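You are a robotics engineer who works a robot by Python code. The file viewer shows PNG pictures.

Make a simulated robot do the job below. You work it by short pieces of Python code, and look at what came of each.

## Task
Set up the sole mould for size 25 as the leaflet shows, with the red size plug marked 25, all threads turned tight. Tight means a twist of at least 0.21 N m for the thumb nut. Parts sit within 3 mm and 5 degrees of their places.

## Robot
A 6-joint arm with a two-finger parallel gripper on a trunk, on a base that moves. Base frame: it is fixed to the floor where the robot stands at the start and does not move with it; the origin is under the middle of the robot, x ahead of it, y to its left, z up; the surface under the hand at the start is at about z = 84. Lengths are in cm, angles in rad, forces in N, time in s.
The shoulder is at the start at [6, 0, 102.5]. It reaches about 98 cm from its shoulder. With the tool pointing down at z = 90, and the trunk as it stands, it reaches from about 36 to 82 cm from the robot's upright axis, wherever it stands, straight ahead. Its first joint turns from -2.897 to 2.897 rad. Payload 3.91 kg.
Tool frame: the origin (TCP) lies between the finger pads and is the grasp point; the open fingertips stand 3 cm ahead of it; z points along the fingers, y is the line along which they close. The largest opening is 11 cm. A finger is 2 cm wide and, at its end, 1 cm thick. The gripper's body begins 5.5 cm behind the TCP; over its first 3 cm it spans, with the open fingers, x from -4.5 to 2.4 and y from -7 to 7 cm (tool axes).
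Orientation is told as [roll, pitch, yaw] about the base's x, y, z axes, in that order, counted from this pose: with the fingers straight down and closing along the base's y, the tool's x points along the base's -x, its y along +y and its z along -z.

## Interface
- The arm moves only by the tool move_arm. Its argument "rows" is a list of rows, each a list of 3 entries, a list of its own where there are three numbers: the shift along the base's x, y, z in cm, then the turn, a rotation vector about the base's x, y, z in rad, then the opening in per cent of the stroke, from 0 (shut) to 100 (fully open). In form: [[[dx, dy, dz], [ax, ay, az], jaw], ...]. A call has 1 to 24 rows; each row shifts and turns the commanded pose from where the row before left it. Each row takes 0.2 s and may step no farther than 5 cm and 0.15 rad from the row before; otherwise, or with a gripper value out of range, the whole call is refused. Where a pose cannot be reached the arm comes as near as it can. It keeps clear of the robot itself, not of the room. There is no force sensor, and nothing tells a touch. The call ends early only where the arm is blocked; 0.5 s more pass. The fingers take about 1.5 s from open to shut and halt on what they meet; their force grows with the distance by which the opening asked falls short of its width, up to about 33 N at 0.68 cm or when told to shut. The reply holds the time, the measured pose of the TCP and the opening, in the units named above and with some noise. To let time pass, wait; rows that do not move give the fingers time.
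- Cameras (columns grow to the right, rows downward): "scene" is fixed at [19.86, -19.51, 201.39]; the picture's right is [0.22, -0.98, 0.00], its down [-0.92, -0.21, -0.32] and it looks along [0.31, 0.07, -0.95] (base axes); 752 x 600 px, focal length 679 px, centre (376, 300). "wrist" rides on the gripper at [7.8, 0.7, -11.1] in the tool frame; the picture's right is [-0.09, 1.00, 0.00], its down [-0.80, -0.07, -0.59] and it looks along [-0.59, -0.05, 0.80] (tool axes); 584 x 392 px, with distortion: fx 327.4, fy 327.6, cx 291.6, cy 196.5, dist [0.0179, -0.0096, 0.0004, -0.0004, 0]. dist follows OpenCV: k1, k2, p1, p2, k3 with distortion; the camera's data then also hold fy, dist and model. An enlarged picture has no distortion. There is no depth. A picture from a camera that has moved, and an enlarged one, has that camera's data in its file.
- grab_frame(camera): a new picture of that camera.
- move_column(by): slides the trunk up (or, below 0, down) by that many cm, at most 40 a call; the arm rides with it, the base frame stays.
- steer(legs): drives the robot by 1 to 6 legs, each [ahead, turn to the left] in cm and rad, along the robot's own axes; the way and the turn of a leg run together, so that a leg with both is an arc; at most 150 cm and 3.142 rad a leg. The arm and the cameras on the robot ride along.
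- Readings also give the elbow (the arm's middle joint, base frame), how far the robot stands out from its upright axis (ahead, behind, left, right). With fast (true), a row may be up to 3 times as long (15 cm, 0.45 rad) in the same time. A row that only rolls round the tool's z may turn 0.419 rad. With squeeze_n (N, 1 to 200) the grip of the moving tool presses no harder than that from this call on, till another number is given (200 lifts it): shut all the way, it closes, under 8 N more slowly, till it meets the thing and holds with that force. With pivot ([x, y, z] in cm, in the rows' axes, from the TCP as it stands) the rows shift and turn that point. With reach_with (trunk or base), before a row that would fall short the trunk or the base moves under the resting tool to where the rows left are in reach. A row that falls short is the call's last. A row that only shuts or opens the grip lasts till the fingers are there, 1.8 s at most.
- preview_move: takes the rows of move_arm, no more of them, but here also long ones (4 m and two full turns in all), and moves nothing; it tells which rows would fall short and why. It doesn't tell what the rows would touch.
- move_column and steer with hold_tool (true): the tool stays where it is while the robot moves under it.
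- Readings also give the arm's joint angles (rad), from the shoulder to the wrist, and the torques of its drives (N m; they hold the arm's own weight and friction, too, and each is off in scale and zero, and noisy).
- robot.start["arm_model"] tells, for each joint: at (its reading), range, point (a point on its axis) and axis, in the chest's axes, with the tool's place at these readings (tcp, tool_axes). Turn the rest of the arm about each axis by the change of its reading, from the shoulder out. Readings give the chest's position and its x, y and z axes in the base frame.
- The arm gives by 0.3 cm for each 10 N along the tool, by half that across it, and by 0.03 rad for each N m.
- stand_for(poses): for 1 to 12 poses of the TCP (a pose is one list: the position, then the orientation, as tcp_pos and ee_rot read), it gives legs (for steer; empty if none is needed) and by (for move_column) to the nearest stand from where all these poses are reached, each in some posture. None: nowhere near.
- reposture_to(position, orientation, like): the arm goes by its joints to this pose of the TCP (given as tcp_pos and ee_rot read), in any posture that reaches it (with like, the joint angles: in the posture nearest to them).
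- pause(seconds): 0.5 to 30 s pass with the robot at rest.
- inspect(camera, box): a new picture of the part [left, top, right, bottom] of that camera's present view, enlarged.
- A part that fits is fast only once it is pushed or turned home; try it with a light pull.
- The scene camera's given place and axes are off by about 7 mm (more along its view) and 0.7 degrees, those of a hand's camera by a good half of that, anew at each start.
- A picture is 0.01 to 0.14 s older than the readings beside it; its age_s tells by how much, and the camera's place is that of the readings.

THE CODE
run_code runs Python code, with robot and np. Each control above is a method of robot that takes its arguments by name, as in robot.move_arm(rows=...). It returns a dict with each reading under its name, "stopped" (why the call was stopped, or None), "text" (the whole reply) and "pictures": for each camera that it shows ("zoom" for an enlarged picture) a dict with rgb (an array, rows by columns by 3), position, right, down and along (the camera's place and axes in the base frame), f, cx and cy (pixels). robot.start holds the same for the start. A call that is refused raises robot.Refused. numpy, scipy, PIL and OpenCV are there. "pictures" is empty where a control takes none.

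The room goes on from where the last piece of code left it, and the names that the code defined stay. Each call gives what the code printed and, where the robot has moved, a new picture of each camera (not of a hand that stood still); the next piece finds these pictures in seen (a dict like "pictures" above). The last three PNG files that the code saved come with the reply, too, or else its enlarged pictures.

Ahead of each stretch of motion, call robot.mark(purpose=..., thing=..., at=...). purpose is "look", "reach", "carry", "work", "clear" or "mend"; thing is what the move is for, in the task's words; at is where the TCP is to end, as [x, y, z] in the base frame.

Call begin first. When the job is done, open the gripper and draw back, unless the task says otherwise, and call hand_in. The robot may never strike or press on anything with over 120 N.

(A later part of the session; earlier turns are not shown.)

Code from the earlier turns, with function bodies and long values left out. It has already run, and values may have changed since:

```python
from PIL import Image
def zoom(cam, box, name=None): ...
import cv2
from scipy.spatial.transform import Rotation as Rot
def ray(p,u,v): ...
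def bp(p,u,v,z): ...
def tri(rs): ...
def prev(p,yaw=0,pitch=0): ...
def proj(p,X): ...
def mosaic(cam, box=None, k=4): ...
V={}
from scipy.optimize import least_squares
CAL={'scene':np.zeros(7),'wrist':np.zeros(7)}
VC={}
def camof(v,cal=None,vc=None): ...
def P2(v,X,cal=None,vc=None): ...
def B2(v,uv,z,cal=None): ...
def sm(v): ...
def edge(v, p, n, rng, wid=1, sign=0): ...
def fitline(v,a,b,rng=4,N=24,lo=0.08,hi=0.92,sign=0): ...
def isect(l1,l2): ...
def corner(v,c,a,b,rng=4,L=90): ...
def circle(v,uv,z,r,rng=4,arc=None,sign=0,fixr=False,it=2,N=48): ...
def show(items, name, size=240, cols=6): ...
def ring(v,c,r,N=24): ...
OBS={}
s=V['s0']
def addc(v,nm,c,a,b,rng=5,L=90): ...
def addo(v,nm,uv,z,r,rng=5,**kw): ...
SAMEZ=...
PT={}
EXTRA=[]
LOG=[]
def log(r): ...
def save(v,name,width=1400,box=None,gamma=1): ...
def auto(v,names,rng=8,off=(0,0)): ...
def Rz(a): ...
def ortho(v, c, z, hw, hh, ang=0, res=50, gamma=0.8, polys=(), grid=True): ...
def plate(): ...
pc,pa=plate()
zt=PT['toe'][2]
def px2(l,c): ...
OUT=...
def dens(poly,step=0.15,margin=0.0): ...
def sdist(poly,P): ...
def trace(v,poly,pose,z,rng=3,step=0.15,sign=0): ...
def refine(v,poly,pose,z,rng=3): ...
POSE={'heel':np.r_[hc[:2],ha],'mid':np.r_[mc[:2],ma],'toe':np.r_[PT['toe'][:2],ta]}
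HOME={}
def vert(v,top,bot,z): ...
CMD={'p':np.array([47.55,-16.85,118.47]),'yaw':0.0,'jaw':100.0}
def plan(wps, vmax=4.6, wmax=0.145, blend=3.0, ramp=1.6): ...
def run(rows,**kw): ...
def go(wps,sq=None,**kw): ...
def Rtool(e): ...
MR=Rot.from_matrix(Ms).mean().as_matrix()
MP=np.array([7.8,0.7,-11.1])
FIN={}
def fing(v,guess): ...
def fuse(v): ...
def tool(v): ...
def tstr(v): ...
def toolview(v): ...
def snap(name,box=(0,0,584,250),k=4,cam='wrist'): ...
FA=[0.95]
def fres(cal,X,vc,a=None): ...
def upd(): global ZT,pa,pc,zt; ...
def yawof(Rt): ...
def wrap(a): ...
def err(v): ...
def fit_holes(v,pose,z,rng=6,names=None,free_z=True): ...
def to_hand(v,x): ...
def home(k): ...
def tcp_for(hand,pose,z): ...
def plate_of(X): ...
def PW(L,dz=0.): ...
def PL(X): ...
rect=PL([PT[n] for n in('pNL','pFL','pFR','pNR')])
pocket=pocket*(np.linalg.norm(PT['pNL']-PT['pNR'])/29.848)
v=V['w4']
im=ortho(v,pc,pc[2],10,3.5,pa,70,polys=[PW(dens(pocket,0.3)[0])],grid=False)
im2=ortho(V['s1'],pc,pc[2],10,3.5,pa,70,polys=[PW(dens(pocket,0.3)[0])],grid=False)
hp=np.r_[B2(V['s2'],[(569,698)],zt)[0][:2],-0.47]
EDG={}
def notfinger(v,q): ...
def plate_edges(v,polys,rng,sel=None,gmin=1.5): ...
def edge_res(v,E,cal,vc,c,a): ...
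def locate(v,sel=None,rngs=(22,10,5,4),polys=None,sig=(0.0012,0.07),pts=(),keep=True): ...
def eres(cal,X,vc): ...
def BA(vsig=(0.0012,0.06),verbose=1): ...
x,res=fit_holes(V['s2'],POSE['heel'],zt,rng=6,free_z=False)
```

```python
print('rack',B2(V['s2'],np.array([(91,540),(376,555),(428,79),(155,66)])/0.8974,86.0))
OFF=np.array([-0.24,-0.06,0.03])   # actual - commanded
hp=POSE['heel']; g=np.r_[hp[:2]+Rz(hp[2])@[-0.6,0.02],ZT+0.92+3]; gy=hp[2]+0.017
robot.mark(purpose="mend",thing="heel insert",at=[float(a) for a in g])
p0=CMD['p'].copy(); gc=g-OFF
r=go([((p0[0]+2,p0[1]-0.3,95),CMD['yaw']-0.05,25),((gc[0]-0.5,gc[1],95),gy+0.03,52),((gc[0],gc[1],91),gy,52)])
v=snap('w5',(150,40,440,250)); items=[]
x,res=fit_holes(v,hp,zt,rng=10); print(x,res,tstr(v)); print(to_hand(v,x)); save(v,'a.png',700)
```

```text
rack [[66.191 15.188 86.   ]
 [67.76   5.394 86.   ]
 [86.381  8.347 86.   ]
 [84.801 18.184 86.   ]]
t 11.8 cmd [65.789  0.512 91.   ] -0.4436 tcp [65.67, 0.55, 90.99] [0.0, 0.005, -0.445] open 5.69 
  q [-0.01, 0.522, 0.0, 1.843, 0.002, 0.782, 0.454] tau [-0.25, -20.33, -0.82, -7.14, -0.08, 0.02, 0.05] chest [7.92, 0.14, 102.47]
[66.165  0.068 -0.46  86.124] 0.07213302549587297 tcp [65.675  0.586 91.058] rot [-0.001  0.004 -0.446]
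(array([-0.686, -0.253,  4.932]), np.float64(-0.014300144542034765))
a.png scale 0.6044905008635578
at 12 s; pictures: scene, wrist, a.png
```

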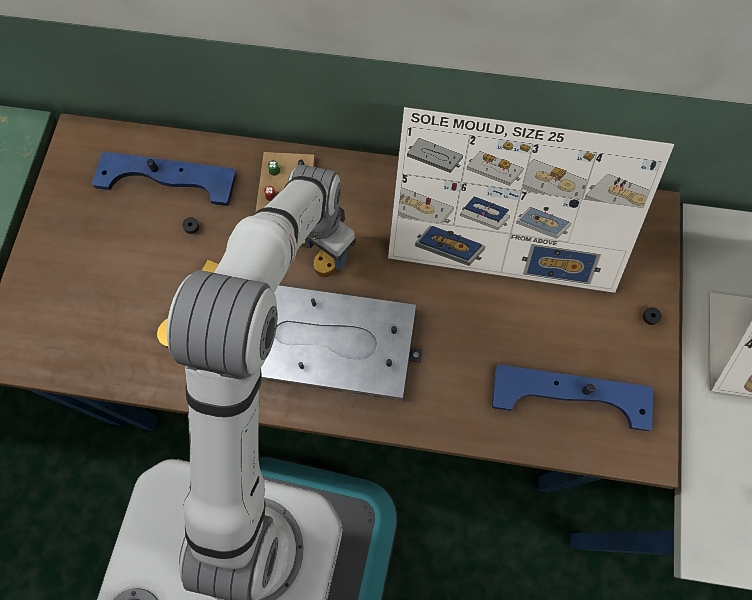

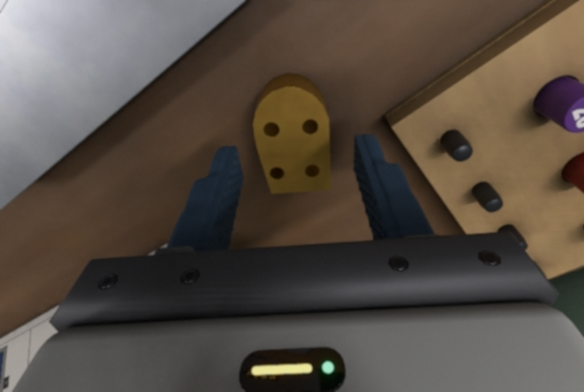

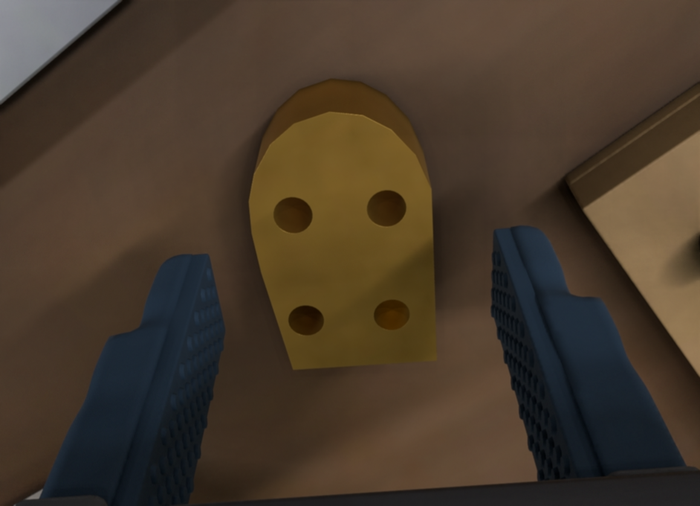

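```python
snap('w5b',(380,30,584,250))
h,hy=to_hand(v,x); t,Rt=tool(v); d=Rt@(h-[-0.6,-0.03,1.62]); print(d)
r=go([(CMD['p']+d,CMD['yaw']+hy+0.017,48)],vmax=2.5)
r=run([[[0,0,0],[0,0,0],0]])
def inhand(name,z0=1.62,p0=(0.6,0),rng=14):
    v=snap(name,(220,60,380,240)); t,Rt=tool(v); yw=yawof(Rt); X=t+Rt@[-p0[0],p0[1],z0]
    x,res=fit_holes(v,np.r_[X[:2],yw-0.017],X[2],rng=rng); print(name,x,res,to_hand(v,x)); return v,x
v,x=inhand('w6')
r=go([(CMD['p']+[0,0,1.2],CMD['yaw'],0)],vmax=1.0)
v,x=inhand('w7'); save(v,'a.png',500)
```

```text
[-0.032 -0.234 -3.312]
t 12.7 cmd [65.757  0.278 87.688] -0.4409 tcp [65.61, 0.28, 87.77] [-0.002, 0.005, -0.445] open 5.28 
  q [-0.003, 0.576, 0.0, 1.862, 0.002, 0.709, 0.449] tau [0.31, -21.09, -0.84, -6.77, -0.01, 0.04, 0.07] chest [7.91, 0.13, 102.46]
t 13.9 cmd [65.757  0.278 87.688] -0.4409 tcp [65.48, 0.39, 87.68] [0.0, 0.005, -0.445] open 4.09 
  q [-0.005, 0.576, 0.0, 1.862, 0.002, 0.709, 0.449] tau [-0.03, -20.41, -0.74, -6.85, -0.17, -0.24, 0.17] chest [7.9, 0.13, 102.47]
w6 [66.051  0.028 -0.463 86.131] 0.10697667017001322 (array([-0.661, -0.044,  1.539]), np.float64(-0.01753878217537519))
t 14.9 cmd [65.757  0.278 88.888] -0.4409 tcp [65.64, 0.24, 88.84] [-0.002, 0.007, -0.445] open 4.08 
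  q [-0.005, 0.557, 0.0, 1.857, 0.003, 0.735, 0.449] tau [-0.21, -22.12, -0.77, -8.42, -0.01, 0.18, 0.15] chest [7.95, 0.13, 102.46]
w7 [66.199 -0.061 -0.463 87.269] 0.030256048808496416 (array([-0.667, -0.044,  1.548]), np.float64(-0.017304192536748975))
a.png scale 0.78125
at 15 s; pictures: scene, wrist, a.png
```

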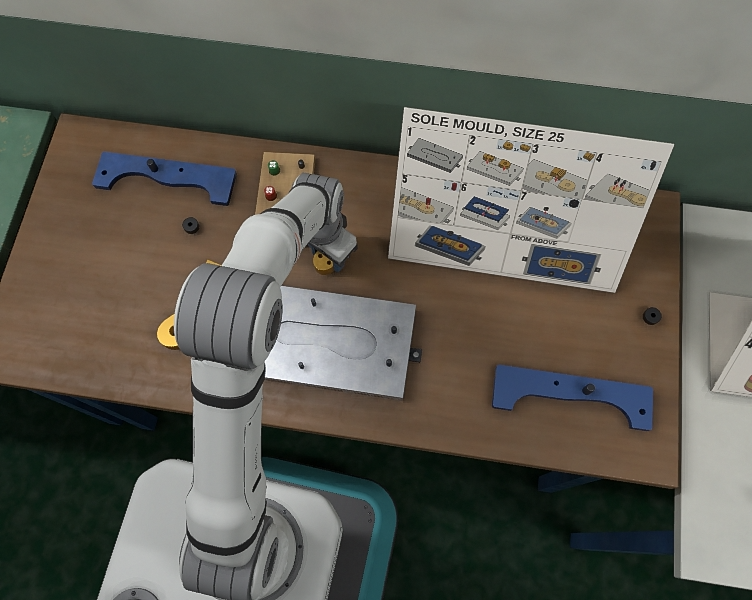

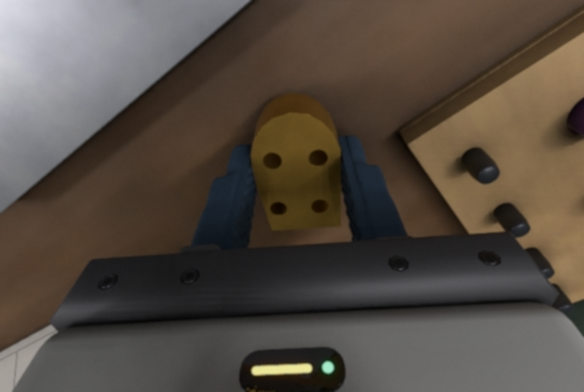

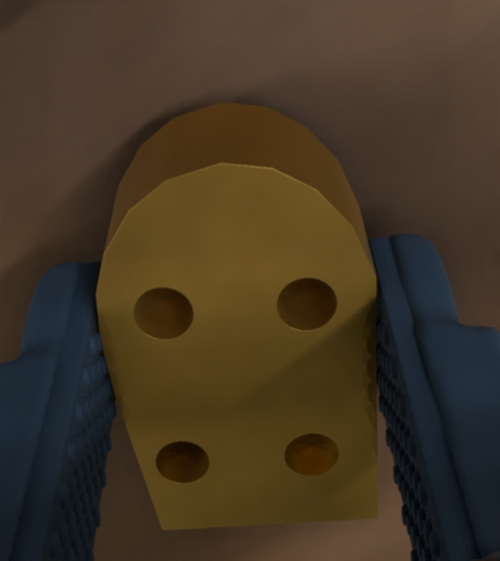

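```python
HAND=to_hand(v,x); ZP=pc[2]; tp,yw=tcp_for(HAND,home('heel'),ZP-0.8+2.3); print(tp,yw)
robot.mark(purpose="carry",thing="heel insert",at=[float(a) for a in tp])
p0=CMD['p'].copy(); y0=CMD['yaw']; c=tp-OFF
r=go([((p0[0],p0[1],94.8),y0-0.1,0),((c[0],c[1],94.8),yw+0.05,0),((c[0],c[1],c[2]+1.4),yw,0)],vmax=3.5,wmax=0.12)
v=snap('w8'); save(v,'b.png',1164); print(tstr(v))
```

```text
[50.228  3.13  89.82 ] -1.4851980448425197
t 17.6 cmd [50.468  3.19  91.19 ] -1.4852 tcp [50.26, 3.06, 91.24] [-0.004, 0.001, -1.489] open 4.08 
  q [-0.084, 0.236, 0.0, 2.321, -0.002, 0.588, 1.576] tau [0.33, -14.63, -0.77, -6.87, 0.04, 0.01, 0.06] chest [7.91, 0.13, 102.47]
b.png scale 0.49978531558608846
tcp [50.258  3.042 91.269] rot [-0.005  0.001 -1.491]
at 18 s; pictures: scene, wrist, b.png
```

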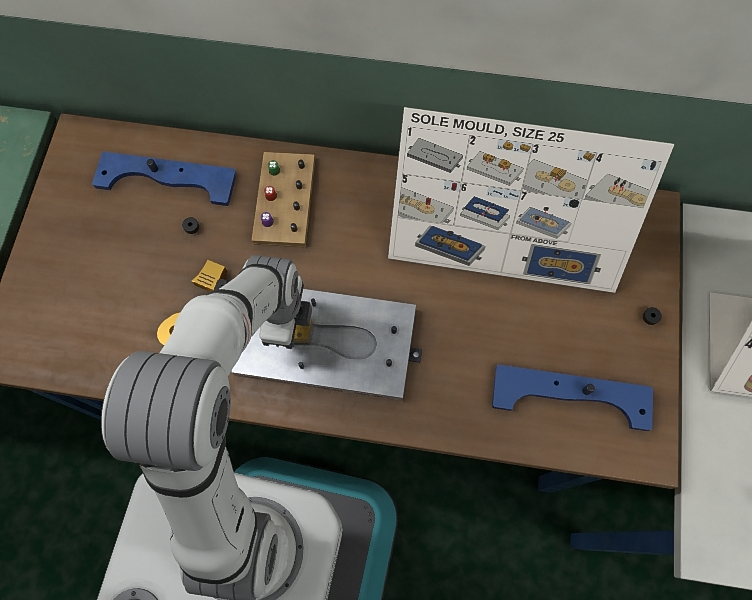

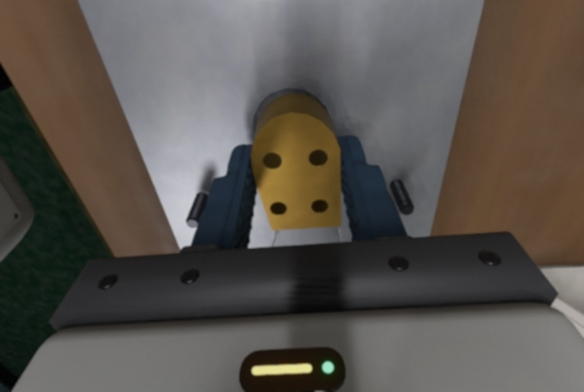

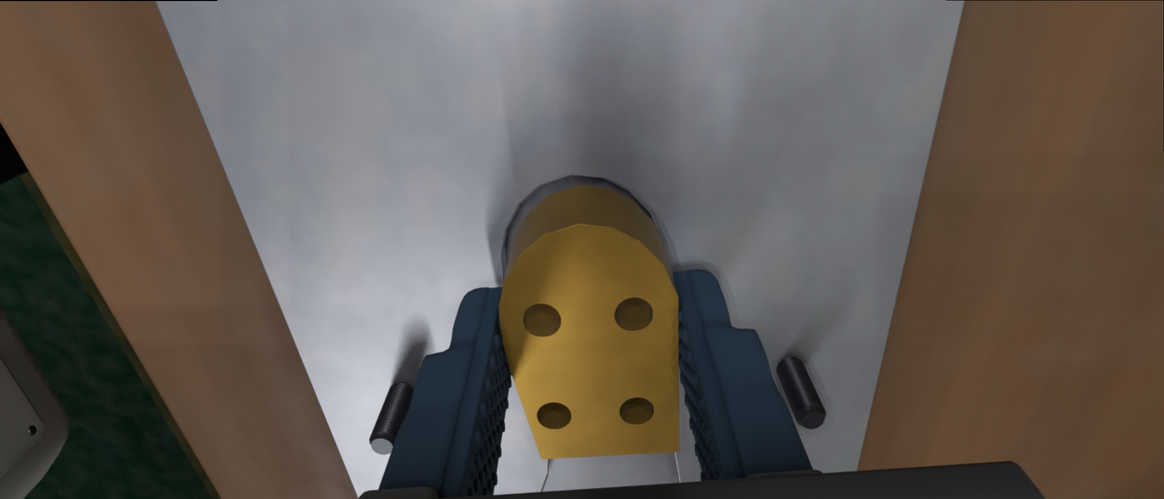

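```python
def notbrass(v,q,rad=5):
    im=sm(v); out=np.ones(len(q),bool)
    for i in range(len(q)):
        pt=im[max(0,int(q[i,1])-rad):int(q[i,1])+rad+1,max(0,int(q[i,0])-rad):int(q[i,0])+rad+1].reshape(-1,3)
        out[i]=len(pt)>0 and ((pt[:,0]-pt[:,2])/(pt[:,0]+1)<0.55).all()
    return out
v=V['w8']
locate(v,sel=lambda P,q:((P[:,0]<-7.0)|(np.abs(P[:,1])>8))&notbrass(v,q),rngs=(10,6,4),polys=[(pocket,0.15),(rect,0.5)])
t,Rt=tool(v); X=t+Rt@HAND[0]; items=[]
x,res=fit_holes(v,np.r_[X[:2],yawof(Rt)+HAND[1]],X[2]); print(x,res,to_hand(v,x)); print('local',PL(x[:2]),x[2]-pa,'home',HOME['heel'],'bottom over plate',x[3]-2.3-pc[2])
def body(k,x,z): return np.c_[dens(OUT[k],0.2)[0]@Rz(x[2]).T+x[:2],np.full(len(dens(OUT[k],0.2)[0]),z)]
show([(v,np.array([1180,640]),330,[P2(v,PW(dens(pocket,0.2)[0])),P2(v,body('heel',x,x[3])),P2(v,body('heel',x,x[3]-2.3))],'')],'a.png',900,1)
```

```text
w8 edges 95 of 95 rms 0.0098 vc [ 0.626  2.509 -2.255] [ 0.173  0.158 -0.012] tcp [50.386  3.207 91.252] rot [-0.007  0.002 -1.493]
[50.378  2.554 -1.509 89.723] 0.42615578340212323 (array([-0.653, -0.048,  1.529]), np.float64(-0.016444780242418133))
local [[-5.439  0.142]] -0.007916947003851815 home [-5.357 -0.001 -0.001] bottom over plate 0.6504470292397002
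at 18 s; pictures: a.png
```

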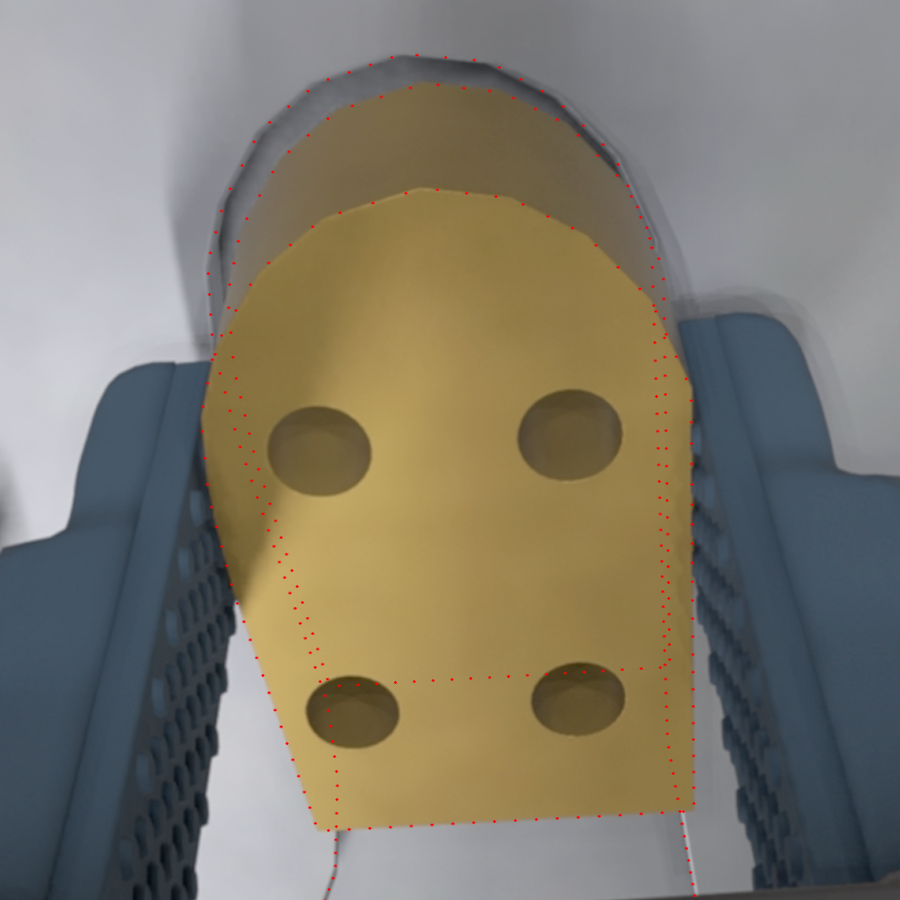

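```python
BA(verbose=2)
def meas_heel(v):
    t,Rt=tool(v); X=t+Rt@HAND[0]
    x,res=fit_holes(v,np.r_[X[:2],yawof(Rt)+HAND[1]],X[2]); print('local',PL(x[:2]),round(x[2]-pa,4),'bottom over plate',round(x[3]-2.3-pc[2],3),'hand',to_hand(v,x),res); return x
x=meas_heel(v); hm=home('heel'); d=hm-x[:3]; print(d)
r=go([(CMD['p']+[d[0],d[1],-0.45],CMD['yaw']+d[2],0)],vmax=0.5)
v=snap('w9'); VC['w9']=VC['w8'].copy()
locate(v,sel=lambda P,q:((P[:,0]<-7.0)|(np.abs(P[:,1])>8))&notbrass(v,q,3),rngs=(10,6,4),polys=[(pocket,0.15),(rect,0.5)])
x=meas_heel(v)
show([(v,np.array([1180,640]),330,[P2(v,PW(dens(pocket,0.2)[0])),P2(v,body('heel',x,x[3]-2.3))],'')],'a.png',700,1)
```

```text
cost 35.381038543466985 423 plate [50.5783 -2.9339 86.7909] -1.500451104217025 zt 86.23592903530876 ZT 83.86342433120976
scene [ 0.0121 -0.0112  0.0045  0.9272 -0.3664  0.2206  0.0004]
wrist [-0.0069 -0.0061  0.0031 -0.1911 -0.2135 -0.5879 -0.0001]
w0 [-0.746  0.718  0.408] [ 0.011 -0.033 -0.055]
w1 [0.361 0.164 0.975] [-0.036  0.129  0.019]
w2 [-0.219  0.037  0.339] [ 0.018 -0.091  0.034]
w4 [ 0.504 -0.413  0.015] [-0.079 -0.06   0.005]
w8 [ 0.493  0.316 -0.966] [ 0.083  0.097 -0.003]
{}
local [[-5.441  0.136]] -0.0075 bottom over plate 0.653 hand (array([-0.642, -0.041,  1.517]), np.float64(-0.016497541166544227)) 0.4000242057537662
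[-0.131 -0.094  0.006]
t 18.5 cmd [50.337  3.096 90.74 ] -1.4788 tcp [50.13, 3.05, 90.69] [-0.004, -0.001, -1.479] open 4.08 
  q [-0.082, 0.244, 0.0, 2.33, 0.0, 0.571, 1.564] tau [0.11, -14.37, -0.81, -7.05, 0.0, 0.0, 0.12] chest [7.93, 0.13, 102.46]
w9 edges 93 of 93 rms 0.0102 vc [ 2.142  3.743 -0.745] [0.068 0.035 0.044] tcp [50.141  3.076 90.753] rot [-0.008  0.002 -1.482]
local [[-5.386 -0.057]] 0.0029 bottom over plate 0.142 hand (array([-0.641, -0.042,  1.52 ]), np.float64(-0.015814719804577493)) 0.539990969982
at 19 s; pictures: scene, wrist, a.png
```

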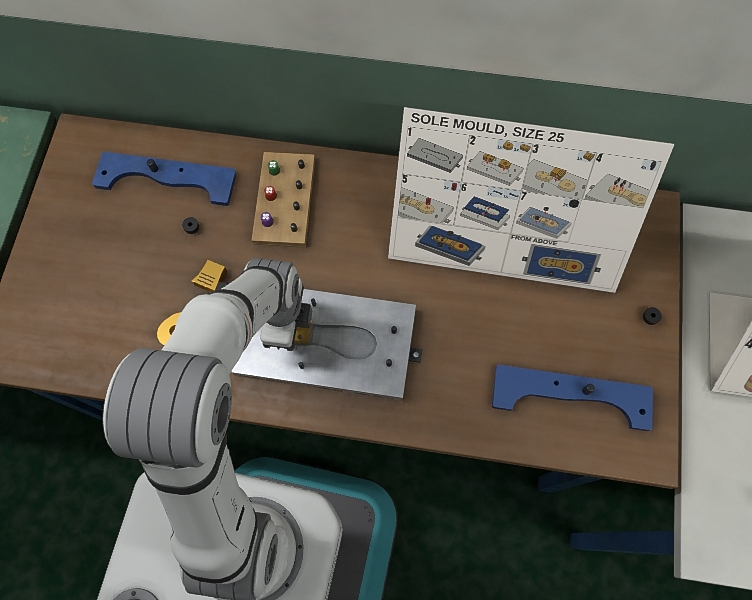

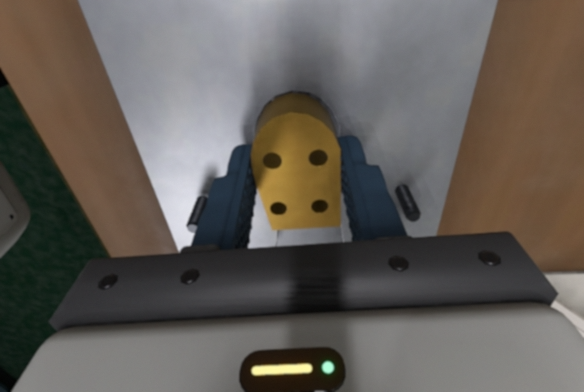

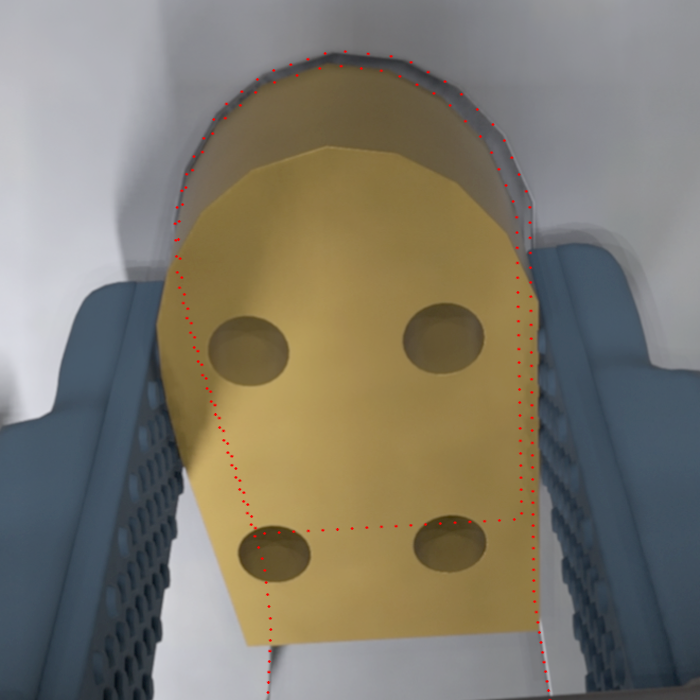

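```python
d=home('heel')-x[:3]
r=go([(CMD['p']+[d[0]*0.7,d[1]*0.7,-0.3],CMD['yaw'],0),(CMD['p']+[d[0]*0.7,d[1]*0.7,-1.0],CMD['yaw'],0)],vmax=0.4,blend=0.1)
v=snap('w10'); VC['w10']=np.zeros(6)
locate(v,sel=lambda P,q:((P[:,0]<-7.0)|(np.abs(P[:,1])>8))&notbrass(v,q,2),rngs=(10,6,4),polys=[(pocket,0.15),(rect,0.5)],keep=False)
x=meas_heel(v)
show([(v,np.array([1180,640]),330,[P2(v,PW(dens(pocket,0.3)[0]))],'')],'a.png',700,1)
```

```text
t 19.4 cmd [50.378  3.078 89.74 ] -1.4788 tcp [50.21, 3.08, 89.99] [-0.002, -0.001, -1.479] open 4.08 
  q [-0.082, 0.262, 0.0, 2.335, 0.0, 0.546, 1.564] tau [-0.16, -12.03, -0.7, -5.81, -0.1, -0.1, 0.15] chest [7.89, 0.13, 102.48]
w10 edges 91 of 92 rms 0.01 vc [ 2.602  1.577 -1.064] [ 0.064 -0.007  0.044] tcp [50.194  3.085 90.058] rot [-0.004  0.002 -1.482]
local [[-5.39   0.004]] 0.0018 bottom over plate -0.556 hand (array([-0.643, -0.041,  1.522]), np.float64(-0.016674470669704178)) 0.3555456484060642
at 19 s; pictures: scene, wrist, a.png
```

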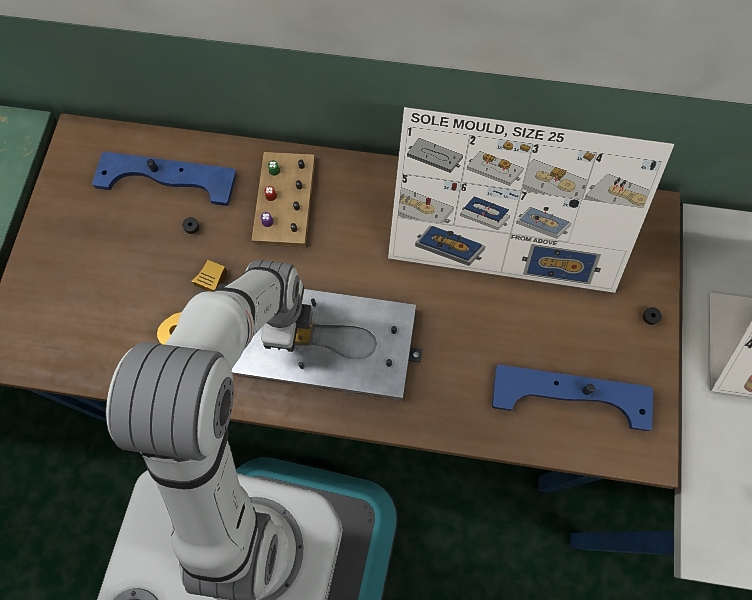

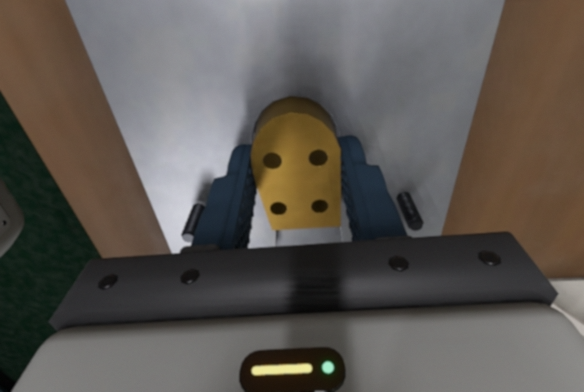

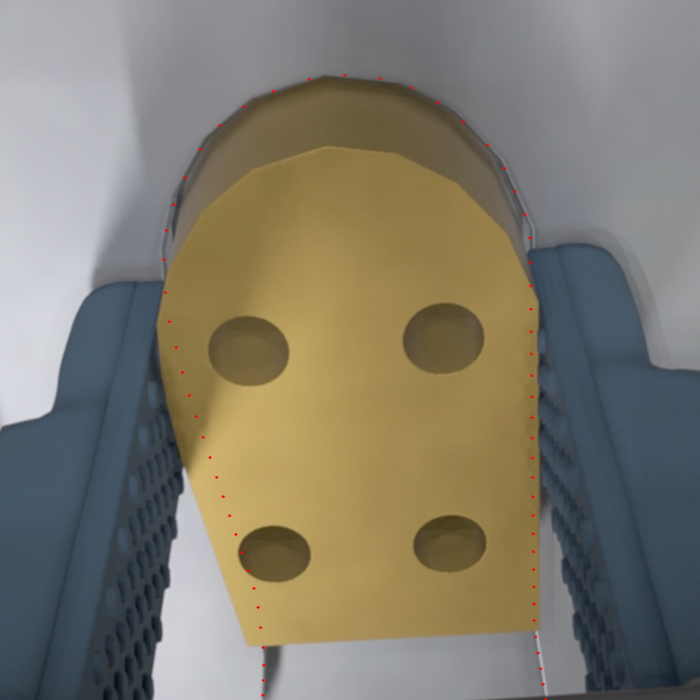

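```python
def wall(v,a,b,z0,z1,res=150,gamma=0.6):
    # rectified picture of the vertical wall through base points a->b, z0 (top) to z1
    a=np.array(a[:2]);b=np.array(b[:2]);L=np.linalg.norm(b-a); s_=(np.arange(int(L*res))+.5)/res/L; z=z0-(np.arange(int((z0-z1)*res))+.5)/res
    S_,Z=np.meshgrid(s_,z); X=np.c_[a+S_.ravel()[:,None]*(b-a),Z.ravel()]; q=P2(v,X).astype(np.float32).reshape(S_.shape+(2,))
    im=cv2.remap(v['rgb'],q[...,0],q[...,1],cv2.INTER_CUBIC); return (255*(im/255.)**gamma).astype(np.uint8)
def ticks(im,top,res=150):
    im=im.copy()
    for k in range(0,36):
        y=int((top+k*0.1)*res); cv2.line(im,(0,y),(22 if k%5==0 else 9,y),(255,0,0),1)
    return im
ims=[]
a,b=PW([(-3,8.455),(-1.5,8.455)]); ims.append(wall(V['w2'],a,b,pc[2]+.3,pc[2]-3.4))
a,b=PW([(-3,-8.455),(-1.5,-8.455)]); ims.append(wall(V['w0'],a,b,pc[2]+.3,pc[2]-3.4))
def seg(p,q,L=1.5): p=np.array(p);q=np.array(q);m=(p+q)/2;t=(q-p)/np.linalg.norm(q-p);return [m-t*L/2,m+t*L/2]
a,b=PW(seg(pocket[10],pocket[11])); ims.append(wall(V['w4'],a,b,pc[2]+.3,pc[2]-3.4))
a,b=PW(seg(pocket[5],pocket[6])); ims.append(wall(V['w4'],a,b,pc[2]+.3,pc[2]-3.4))
a,b=PW(seg(pocket[4],pocket[5])); ims.append(wall(V['w0'],a,b,pc[2]+.3,pc[2]-3.4))
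x2,_=fit_holes(V['w2'],np.r_[PT['h_rR'][:2]/2+PT['h_fL'][:2]/2,0.013],zt); print(x2)
a,b=np.array(seg(OUT['heel'][6],OUT['heel'][7]))@Rz(x2[2]).T+x2[:2]; ims.append(wall(V['w2'],a,b,x2[3]+.3,x2[3]-3.4))
x3,_=fit_holes(V['w3'],np.r_[70.037,0.023,0.015],86.15,rng=10); print(x3)
a,b=np.array(seg(OUT['heel'][6],OUT['heel'][7]))@Rz(x3[2]).T+x3[:2]; ims.append(wall(V['w3'],a,b,x3[3]+.3,x3[3]-3.4))
x4,_=fit_holes(V['s2'],POSE['heel'],zt,free_z=False); 
a,b=np.array(seg(OUT['heel'][0],OUT['heel'][1]))@Rz(x4[2]).T+x4[:2]; ims.append(wall(V['s2'],a,b,x4[3]+.3,x4[3]-3.4))
Image.fromarray(np.hstack([ticks(i[:550,:190],0.3) for i in ims])).save('a.png')
```

```text
[70.217 -0.045  0.014 86.163]
[70.033 -0.002  0.015 86.155]
at 19 s; pictures: a.png
```

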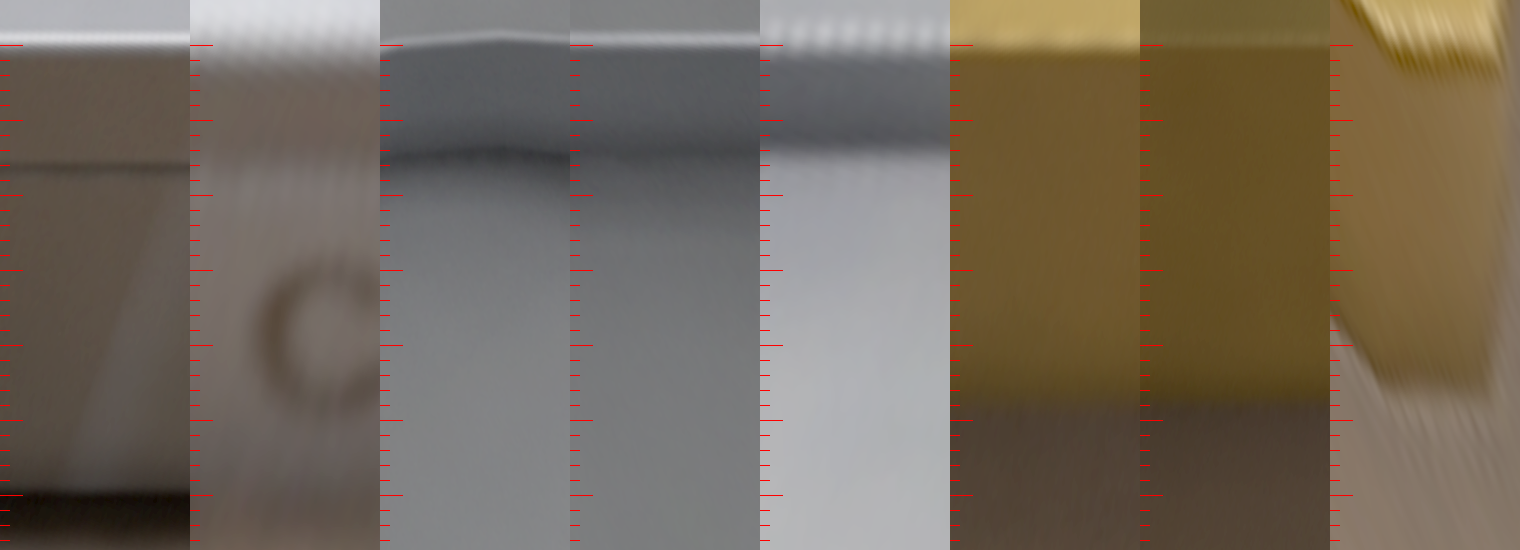

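```python
robot.mark(purpose="work",thing="heel insert",at=[50.2,3.08,89.85])
r=go([(CMD['p']+[0,0,-0.45],CMD['yaw'],0)],vmax=0.3)
v=snap('w11'); VC['w11']=np.zeros(6)
locate(v,sel=lambda P,q:((P[:,0]<-7.0)|(np.abs(P[:,1])>8))&notbrass(v,q,2),rngs=(10,6,4),polys=[(pocket,0.15),(rect,0.5)],keep=False)
x=meas_heel(v)
```

```text
t 20.1 cmd [50.378  3.078 89.29 ] -1.4788 tcp [50.21, 3.08, 89.99] [-0.001, 0.0, -1.48] open 4.08 
  q [-0.082, 0.264, 0.0, 2.334, 0.0, 0.545, 1.564] tau [0.17, -8.62, -0.86, -4.11, 0.24, 0.24, 0.05] chest [7.82, -0.06, 102.49]
w11 edges 91 of 92 rms 0.0099 vc [ 1.813  1.498 -0.535] [ 0.062 -0.     0.036] tcp [50.192  3.087 90.054] rot [-0.003  0.002 -1.482]
local [[-5.392  0.004]] 0.0016 bottom over plate -0.559 hand (array([-0.643, -0.041,  1.521]), np.float64(-0.01694550086262181)) 0.3171779848457845
at 20 s; pictures: scene, wrist, 256_zoom.png, 257_zoom.png, 258_zoom.png
```

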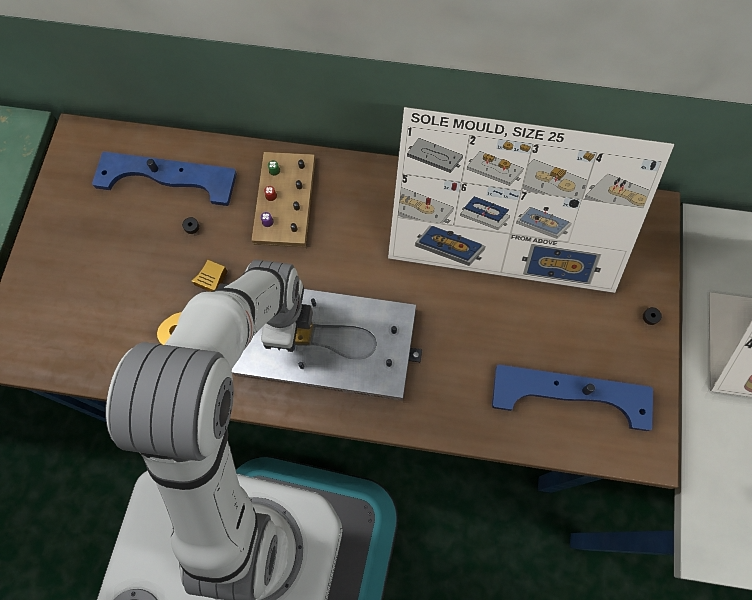

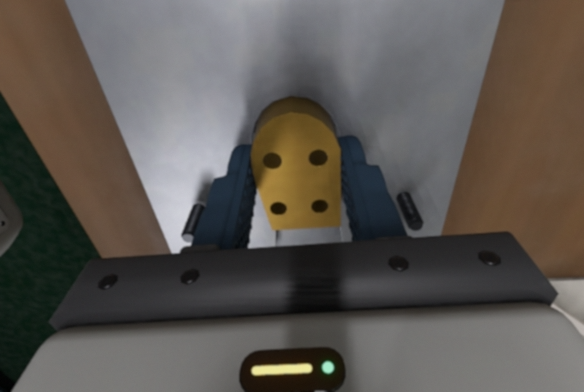

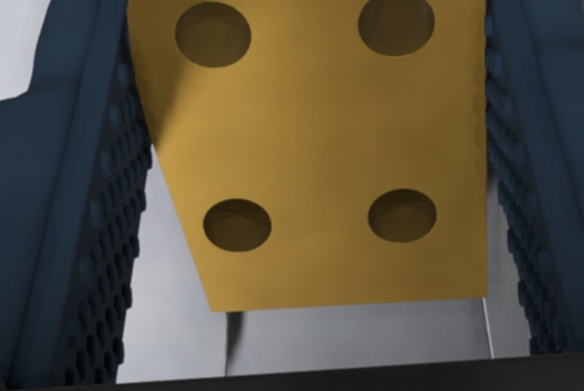

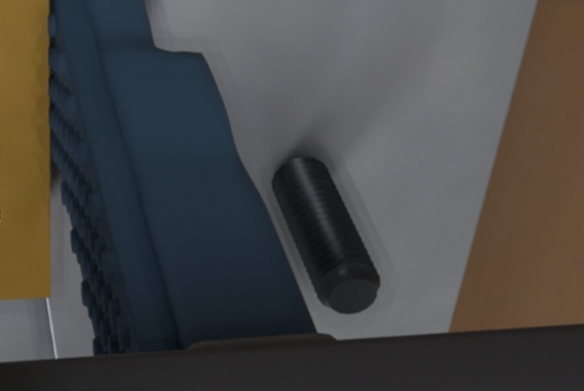

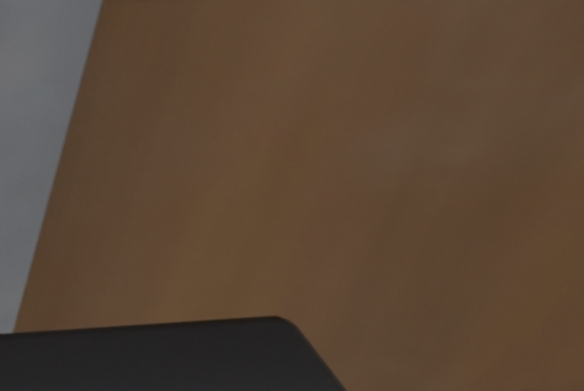

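```python
def nopic(): Image.fromarray(np.zeros((8,8,3),np.uint8)).save('z.png')
robot.mark(purpose="clear",thing="heel insert",at=[50.2,3.08,90.3])
r=run([[[0,0,0.35],[0,0,0],0],[[0,0,0.35],[0,0,0],0],[[0,0,0],[0,0,0],50],[[0,0,0.3],[0,0,0],50]])
v=snap('w12'); VC['w12']=np.zeros(6)
locate(v,sel=lambda P,q:((P[:,0]<-7.0)|(np.abs(P[:,1])>8))&notbrass(v,q,2),rngs=(10,6,4),polys=[(pocket,0.15),(rect,0.5)],keep=False)
x,res=fit_holes(v,x[:3],x[3]-0.05,rng=10); print(PL(x[:2]),x[2]-pa,x[3]-pc[2],res)
save(v,'a.png',700,box=(800,300,1600,1000))
```

```text
t 21.5 cmd [50.378  3.078 90.29 ] -1.4788 tcp [50.17, 3.17, 90.42] [0.0, 0.0, -1.482] open 5.45 
  q [-0.086, 0.253, 0.0, 2.332, 0.0, 0.557, 1.567] tau [0.05, -13.27, -0.85, -6.23, 0.02, 0.15, 0.09] chest [7.96, -0.1, 102.47]
w12 edges 92 of 92 rms 0.0102 vc [ 2.314  3.279 -0.094] [ 0.063  0.008 -0.033] tcp [50.218  3.196 90.415] rot [-0.004  0.001 -1.483]
[[-5.39 -0.04]] -0.0019511663434859106 1.5827733414094354 0.17161780231162993
a.png scale 0.875
at 22 s; pictures: scene, wrist, a.png
```

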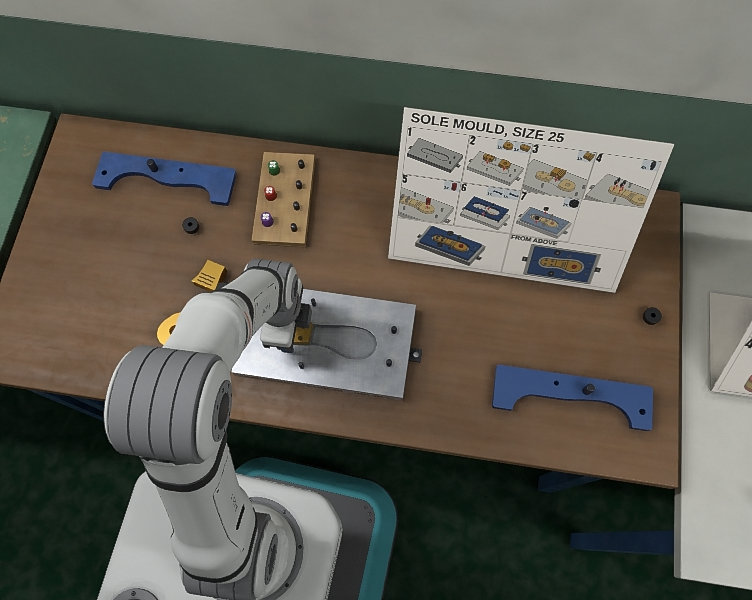

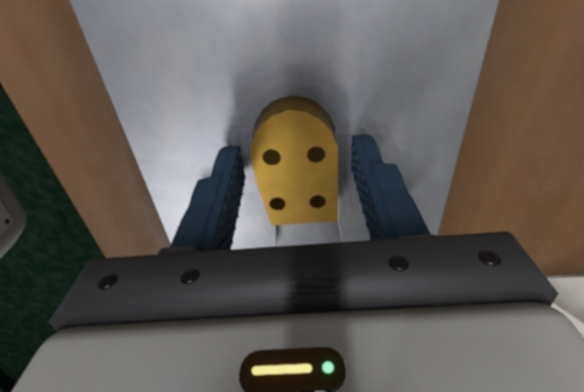

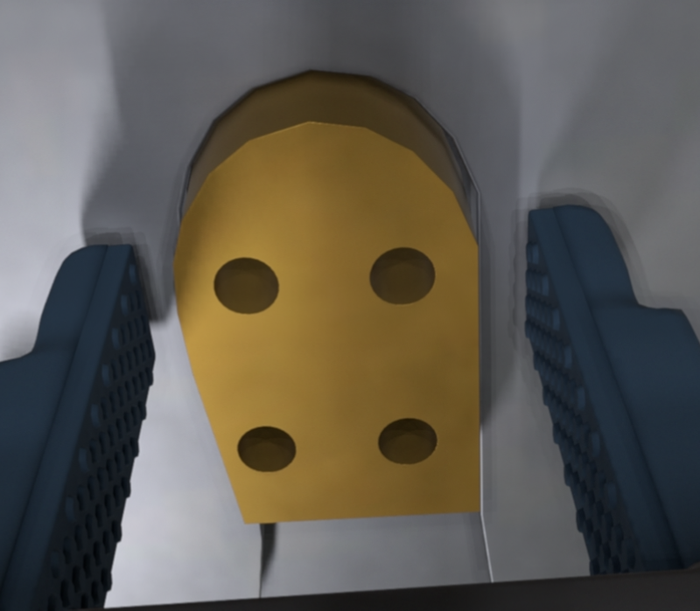

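```python
def fres(cal,X,vc):
    r=[]
    for (vn,sg,sx),q in FIN.items():
        v=toolview(V[vn]); op=LOG[V[vn]['log']]['opening']
        pos,R,f=camof(v,cal['wrist'],np.zeros(6)); d=R@[(q[0]-v['cx'])/f,(q[1]-v['cy'])/f,1]; p=pos+d*(3-pos[2])/d[2]
        r.append([p[0],p[1]-sg*op/2,sx,sg])
    r=np.array(r); a=np.mean(r[:,0]*r[:,2]); c=np.mean(r[:,1]*r[:,3]); FA[:]=[a,c]
    return np.r_[(r[:,0]-a*r[:,2])/0.03,(r[:,1]-c*r[:,3])/0.015]
def touch(cal,X,vc):
    c,a=plate_of(X); v=V['w11']; x=vc['w11']; Rc=Rot.from_rotvec(x[:3]).as_matrix()@np.stack([v['right'],v['down'],v['along']],1)
    t=v['position']+x[3:]-Rc@MR.T@MP
    return (t[2]-3.0-c[2])/0.02
hsel=lambda v,rad=2:(lambda P,q:((P[:,0]<-7.0)|(np.abs(P[:,1])>8))&notbrass(v,q,rad))
for n in('w11','w12'): locate(V[n],sel=hsel(V[n]),rngs=(4,),polys=[(pocket,0.15),(rect,0.5)])
items=[]
v=V['w12']; tv=toolview(v); op=LOG[v['log']]['opening']
def fing_auto(v):
    tv=toolview(v); op=LOG[v['log']]['opening']; G=[]
    for sg in(-1,1):
        y=sg*(op/2+(FA[1] if len(FA)>1 else 0)); G.append(P2(tv,[[FA[0],y,3],[-FA[0],y,3],[FA[0],y+sg*0.3,3],[-FA[0],y,1.8]]))
    fing(v,G)
fing_auto(v); show(items,'a.png',160,10)
EXTRA[:]=[fres,eres,touch]
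BA(verbose=2); print(FA,fres(CAL,0,0))
def upd():
    global pc,pa,zt,ZT
    pc,pa=plate(); ZT=pc[2]-3.0; zt=ZT+2.4
upd(); print(PT['toe'],zt, PL([PT[n] for n in('pNL','pFL','pFR','pNR')]))
```

```text
w11 edges 91 of 92 rms 0.0098 vc [ 1.812  1.499 -0.535] [ 0.062 -0.     0.036] tcp [50.192  3.087 90.054] rot [-0.003  0.002 -1.482]
w12 edges 92 of 92 rms 0.0102 vc [ 2.314  3.279 -0.093] [ 0.063  0.008 -0.033] tcp [50.218  3.196 90.415] rot [-0.004  0.001 -1.483]
cost 69.23913814476248 726 plate [50.5246 -2.8995 87.0155] -1.5018500084933497 zt 86.4362513561377 ZT 84.07588926507195
scene [ 0.0119 -0.0097  0.0056  0.7159 -0.4074 -0.0454  0.0003]
wrist [-0.0061 -0.008   0.0035 -0.1645 -0.1486 -0.857   0.0008]
w0 [0.056 0.147 0.367] [ 0.029  0.011 -0.03 ]
w1 [ 1.028 -0.36   0.924] [-0.012  0.169  0.038]
w11 [ 0.051  0.33  -0.241] [ 0.002 -0.051  0.008]
w12 [ 0.405  1.084 -0.039] [-0.013 -0.039 -0.058]
w2 [0.44  0.313 0.712] [-0.012 -0.009  0.051]
w4 [ 1.234 -0.773  0.092] [-0.02  -0.03  -0.009]
w8 [-0.032  0.018 -0.982] [ 0.041  0.03  -0.018]
w9 [ 0.256  1.285 -0.43 ] [-0.016 -0.012  0.018]
{}
[np.float64(0.9449986284400982), np.float64(0.07761156118210229)] [-0.039 -1.845  0.239 -1.158 -0.063 -1.585  0.279 -0.549 -0.109  3.954  0.235  1.725 -0.876 -1.064  0.124  0.126 -1.164 -1.231  0.554  0.686  2.676  2.657
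  0.444 -0.935]
[46.216 23.557 86.436] 86.41552717400621 [[-14.949  -8.455]
 [-14.952   8.456]
 [ 14.95    8.466]
 [ 14.951  -8.467]]
at 22 s; pictures: a.png
```

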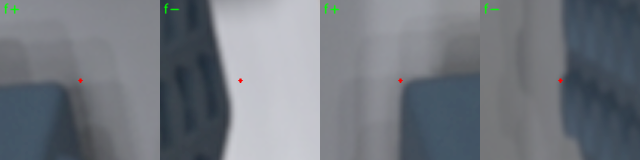

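```python
for k in list(FIN):
    if k[0]=='w12': FIN.pop(k)
BA(); upd(); print(FA)
def fit_poly(v,poly,pose,z,rngs=(12,6,4),free_z=True,sel=None,step=0.12,gmin=2,hole=None,zsig=0.3):
    x=np.r_[pose[:3],z]
    for rng in rngs:
        P,N,q,g=trace(v,poly,x[:3],x[3],rng,step); k=g>gmin
        if sel is not None: k&=sel(P,N,q)
        P,N,q=P[k],N[k],q[k]
        if hole is not None:
            th=-np.linspace(0,2*np.pi,40,endpoint=False); P1,N1,q1,g1=trace(v,hole[2]*np.c_[np.cos(th),np.sin(th)]+hole[:2],x[:3],x[3],rng,9)
            P=np.r_[P,P1];N=np.r_[N,N1];q=np.r_[q,q1]
        f=lambda x:np.r_[(((B2(v,q,x[3])[:,:2]-x[:2])@Rz(x[2])-P)*N).sum(1)/0.012,(x[3]-z)/(zsig if free_z else 1e-4)]
        s_=least_squares(f,x,loss='cauchy',f_scale=1+rng/6); x=s_.x
    return x,round(float((np.abs(s_.fun)<2).mean()),2)
TH=np.array([0,0,1.03])
x,gq=fit_poly(s,OUT['toe'],np.r_[PT['toe'][:2],POSE['toe'][2]],zt,free_z=False,hole=TH); print(x,gq); POSE['toe']=x[:3]
x,gq=fit_poly(s,OUT['mid'],POSE['mid']+[-.2,0,0],zt,free_z=False); print(x,gq); POSE['mid']=x[:3]
show([(s,P2(s,np.r_[POSE[k][:2],zt])[0],170,[P2(s,body(k,POSE[k],zt))],k) for k in('toe','mid')],'a.png',400,2)
print([ (np.array(l['tcp_pos'])-l['cmd'][0]).round(2).tolist() for l in LOG[2:]])
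OFF=np.array([-0.19,-0.03,0.03])
tp=POSE['toe']; gy=wrap(tp[2]-0.06-np.pi); GT=Rz(-0.06)@[-0.52,-0.05]
g=np.r_[tp[:2]+Rz(tp[2])@GT,ZT+0.9+3]; print(g,gy)
robot.mark(purpose="reach",thing="toe insert",at=[float(a) for a in g])
p0=CMD['p'].copy(); gc=g-OFF
r=go([((p0[0],p0[1],94.5),CMD['yaw'],52),((gc[0],gc[1]-0.5,94.5),gy-0.03,68),((gc[0],gc[1],91),gy,68)])
v=snap('w13',(150,40,440,250))
x,gq=fit_poly(v,OUT['toe'],tp,zt,hole=TH); print(x,gq,tstr(v)); print(to_hand(v,x))
show([(v,P2(v,np.r_[x[:2],zt])[0],400,[P2(v,body('toe',x,x[3]))],'')],'b.png',600,1)
```

```text
cost 51.648131668033685 718 plate [50.5168 -2.8855 87.0319] -1.5028509873436613 zt 86.43186837707596 ZT 84.03186837707595
scene [ 0.0119 -0.0095  0.0066  0.6851 -0.4001 -0.0756  0.0003]
wrist [-0.006  -0.0087  0.0042 -0.1497 -0.1574 -0.8857  0.0008]
{}
[np.float64(0.9669736604698986), np.float64(0.09465500964037754)]
[46.24  23.587  2.351 86.432] 0.99
[57.819 20.697 -3.331 86.432] 0.99
[[-0.15, 0.01, 0.03], [-0.24, -0.04, -0.05], [-0.29, -0.07, 0.0], [-0.23, -0.11, 0.0], [-0.12, 0.04, -0.01], [-0.15, 0.0, 0.08], [-0.28, 0.11, -0.01], [-0.12, -0.04, -0.05], [-0.21, -0.13, 0.05], [-0.21, -0.05, -0.05], [-0.17, 0.0, 0.25], [-0.17, 0.0, 0.7], [-0.21, 0.09, 0.13]]
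[46.621 23.229 87.932] -0.8509248037884234
t 23.6 cmd [46.811 23.259 91.   ] -0.8509 tcp [46.43, 23.28, 91.07] [-0.004, 0.001, -0.854] open 7.53 
  q [-0.618, 0.304, 0.0, 2.22, 0.0, 0.621, 1.473] tau [0.18, -14.3, -0.87, -6.51, 0.1, 0.05, 0.06] chest [7.97, -0.09, 102.47]
[46.203 23.673  2.351 86.515] 0.99 tcp [46.481 23.278 91.085] rot [-0.004  0.    -0.855]
(array([0.478, 0.069, 4.57 ]), np.float64(-3.076980261823307))
at 24 s; pictures: scene, wrist, a.png, b.png
```

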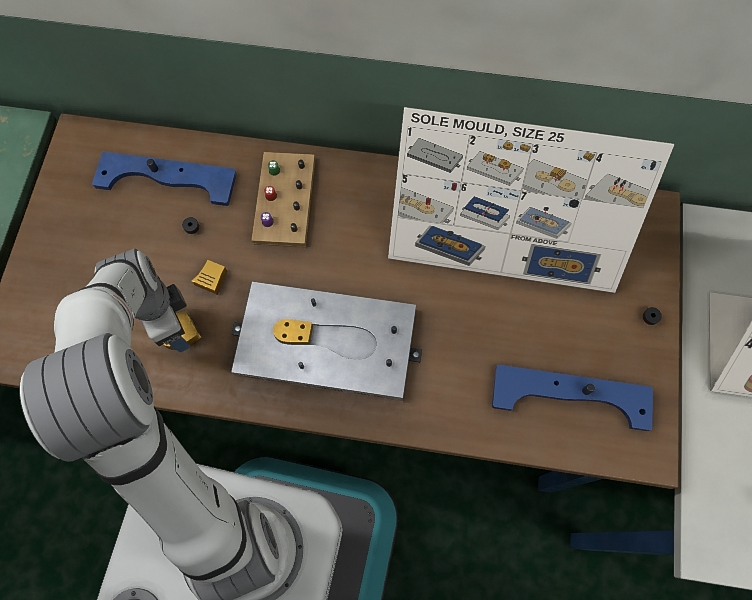

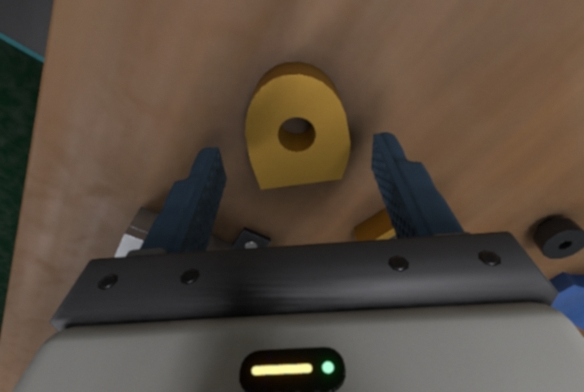

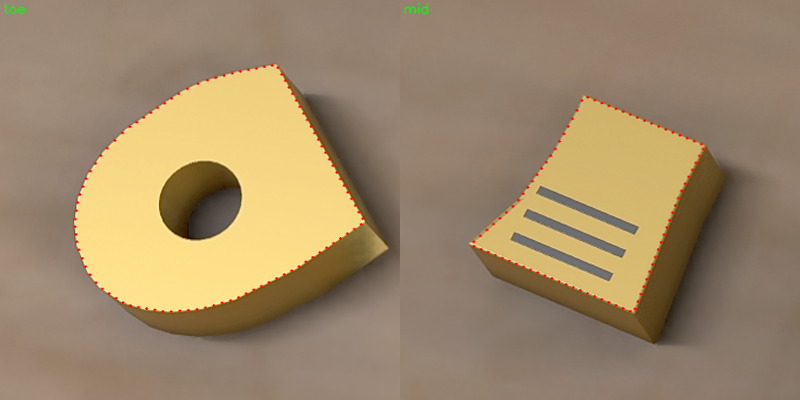

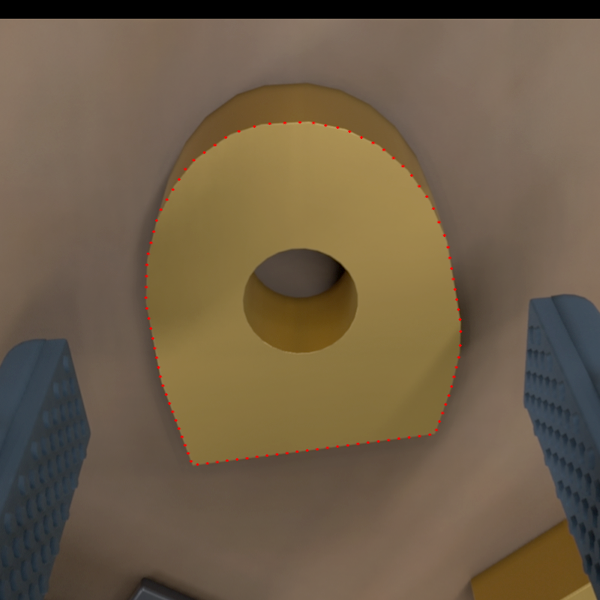

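```python
snap('s3',(225,275,430,405),6,'scene')
h,hy=to_hand(v,x); t,Rt=tool(v); d=Rt@(h-[0.52,-0.05,1.52]); print(d)
r=go([(CMD['p']+d,CMD['yaw']+wrap(hy-0.06+np.pi),63)],vmax=2.5)
r=run([[[0,0,0],[0,0,0],0]])
r=go([(CMD['p']+[0,0,1.2],CMD['yaw'],0)],vmax=1.0)
def inhand(name,k,hand,box=(200,50,400,245),hole=None,rngs=(14,8,4)):
    v=snap(name,box) if name not in V else V[name]; t,Rt=tool(v); X=t+Rt@hand[0]
    x,gq=fit_poly(v,OUT[k],np.r_[X[:2],yawof(Rt)+hand[1]],X[2],hole=hole,rngs=rngs); print(name,x,gq,to_hand(v,x)); return v,x
v,x=inhand('w14','toe',(np.array([0.52,-0.05,1.52]),-np.pi+0.06),hole=TH); HAND=to_hand(v,x)
show([(v,P2(v,np.r_[x[:2],x[3]])[0],400,[P2(v,body('toe',x,x[3]))],'')],'b.png',500,1)
```

```text
[ 0.107  0.039 -3.05 ]
t 24.9 cmd [46.918 23.297 87.95 ] -0.8463 tcp [46.74, 23.25, 88.06] [-0.005, 0.001, -0.846] open 7.37 
  q [-0.616, 0.374, 0.0, 2.229, 0.002, 0.545, 1.463] tau [0.29, -14.94, -0.77, -6.04, 0.02, -0.01, 0.07] chest [7.97, -0.09, 102.47]
t 25.9 cmd [46.918 23.297 87.95 ] -0.8463 tcp [46.72, 23.23, 88.02] [-0.006, 0.0, -0.845] open 5.71 
  q [-0.618, 0.374, 0.0, 2.229, -0.002, 0.545, 1.464] tau [0.13, -15.27, -0.82, -5.44, -0.22, -0.16, 0.23] chest [7.96, -0.1, 102.47]
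t 27.0 cmd [46.918 23.297 89.15 ] -0.8463 tcp [46.67, 23.24, 89.25] [-0.006, 0.001, -0.846] open 5.71 
  q [-0.618, 0.346, 0.0, 2.225, -0.002, 0.574, 1.464] tau [0.07, -17.33, -0.89, -7.45, 0.03, -0.01, 0.1] chest [7.97, -0.09, 102.47]
w14 [46.177 23.686 -3.927 87.705] 0.99 (array([ 0.592, -0.039,  1.559]), np.float64(-3.0802010671942575))
at 27 s; pictures: scene, wrist, b.png
```

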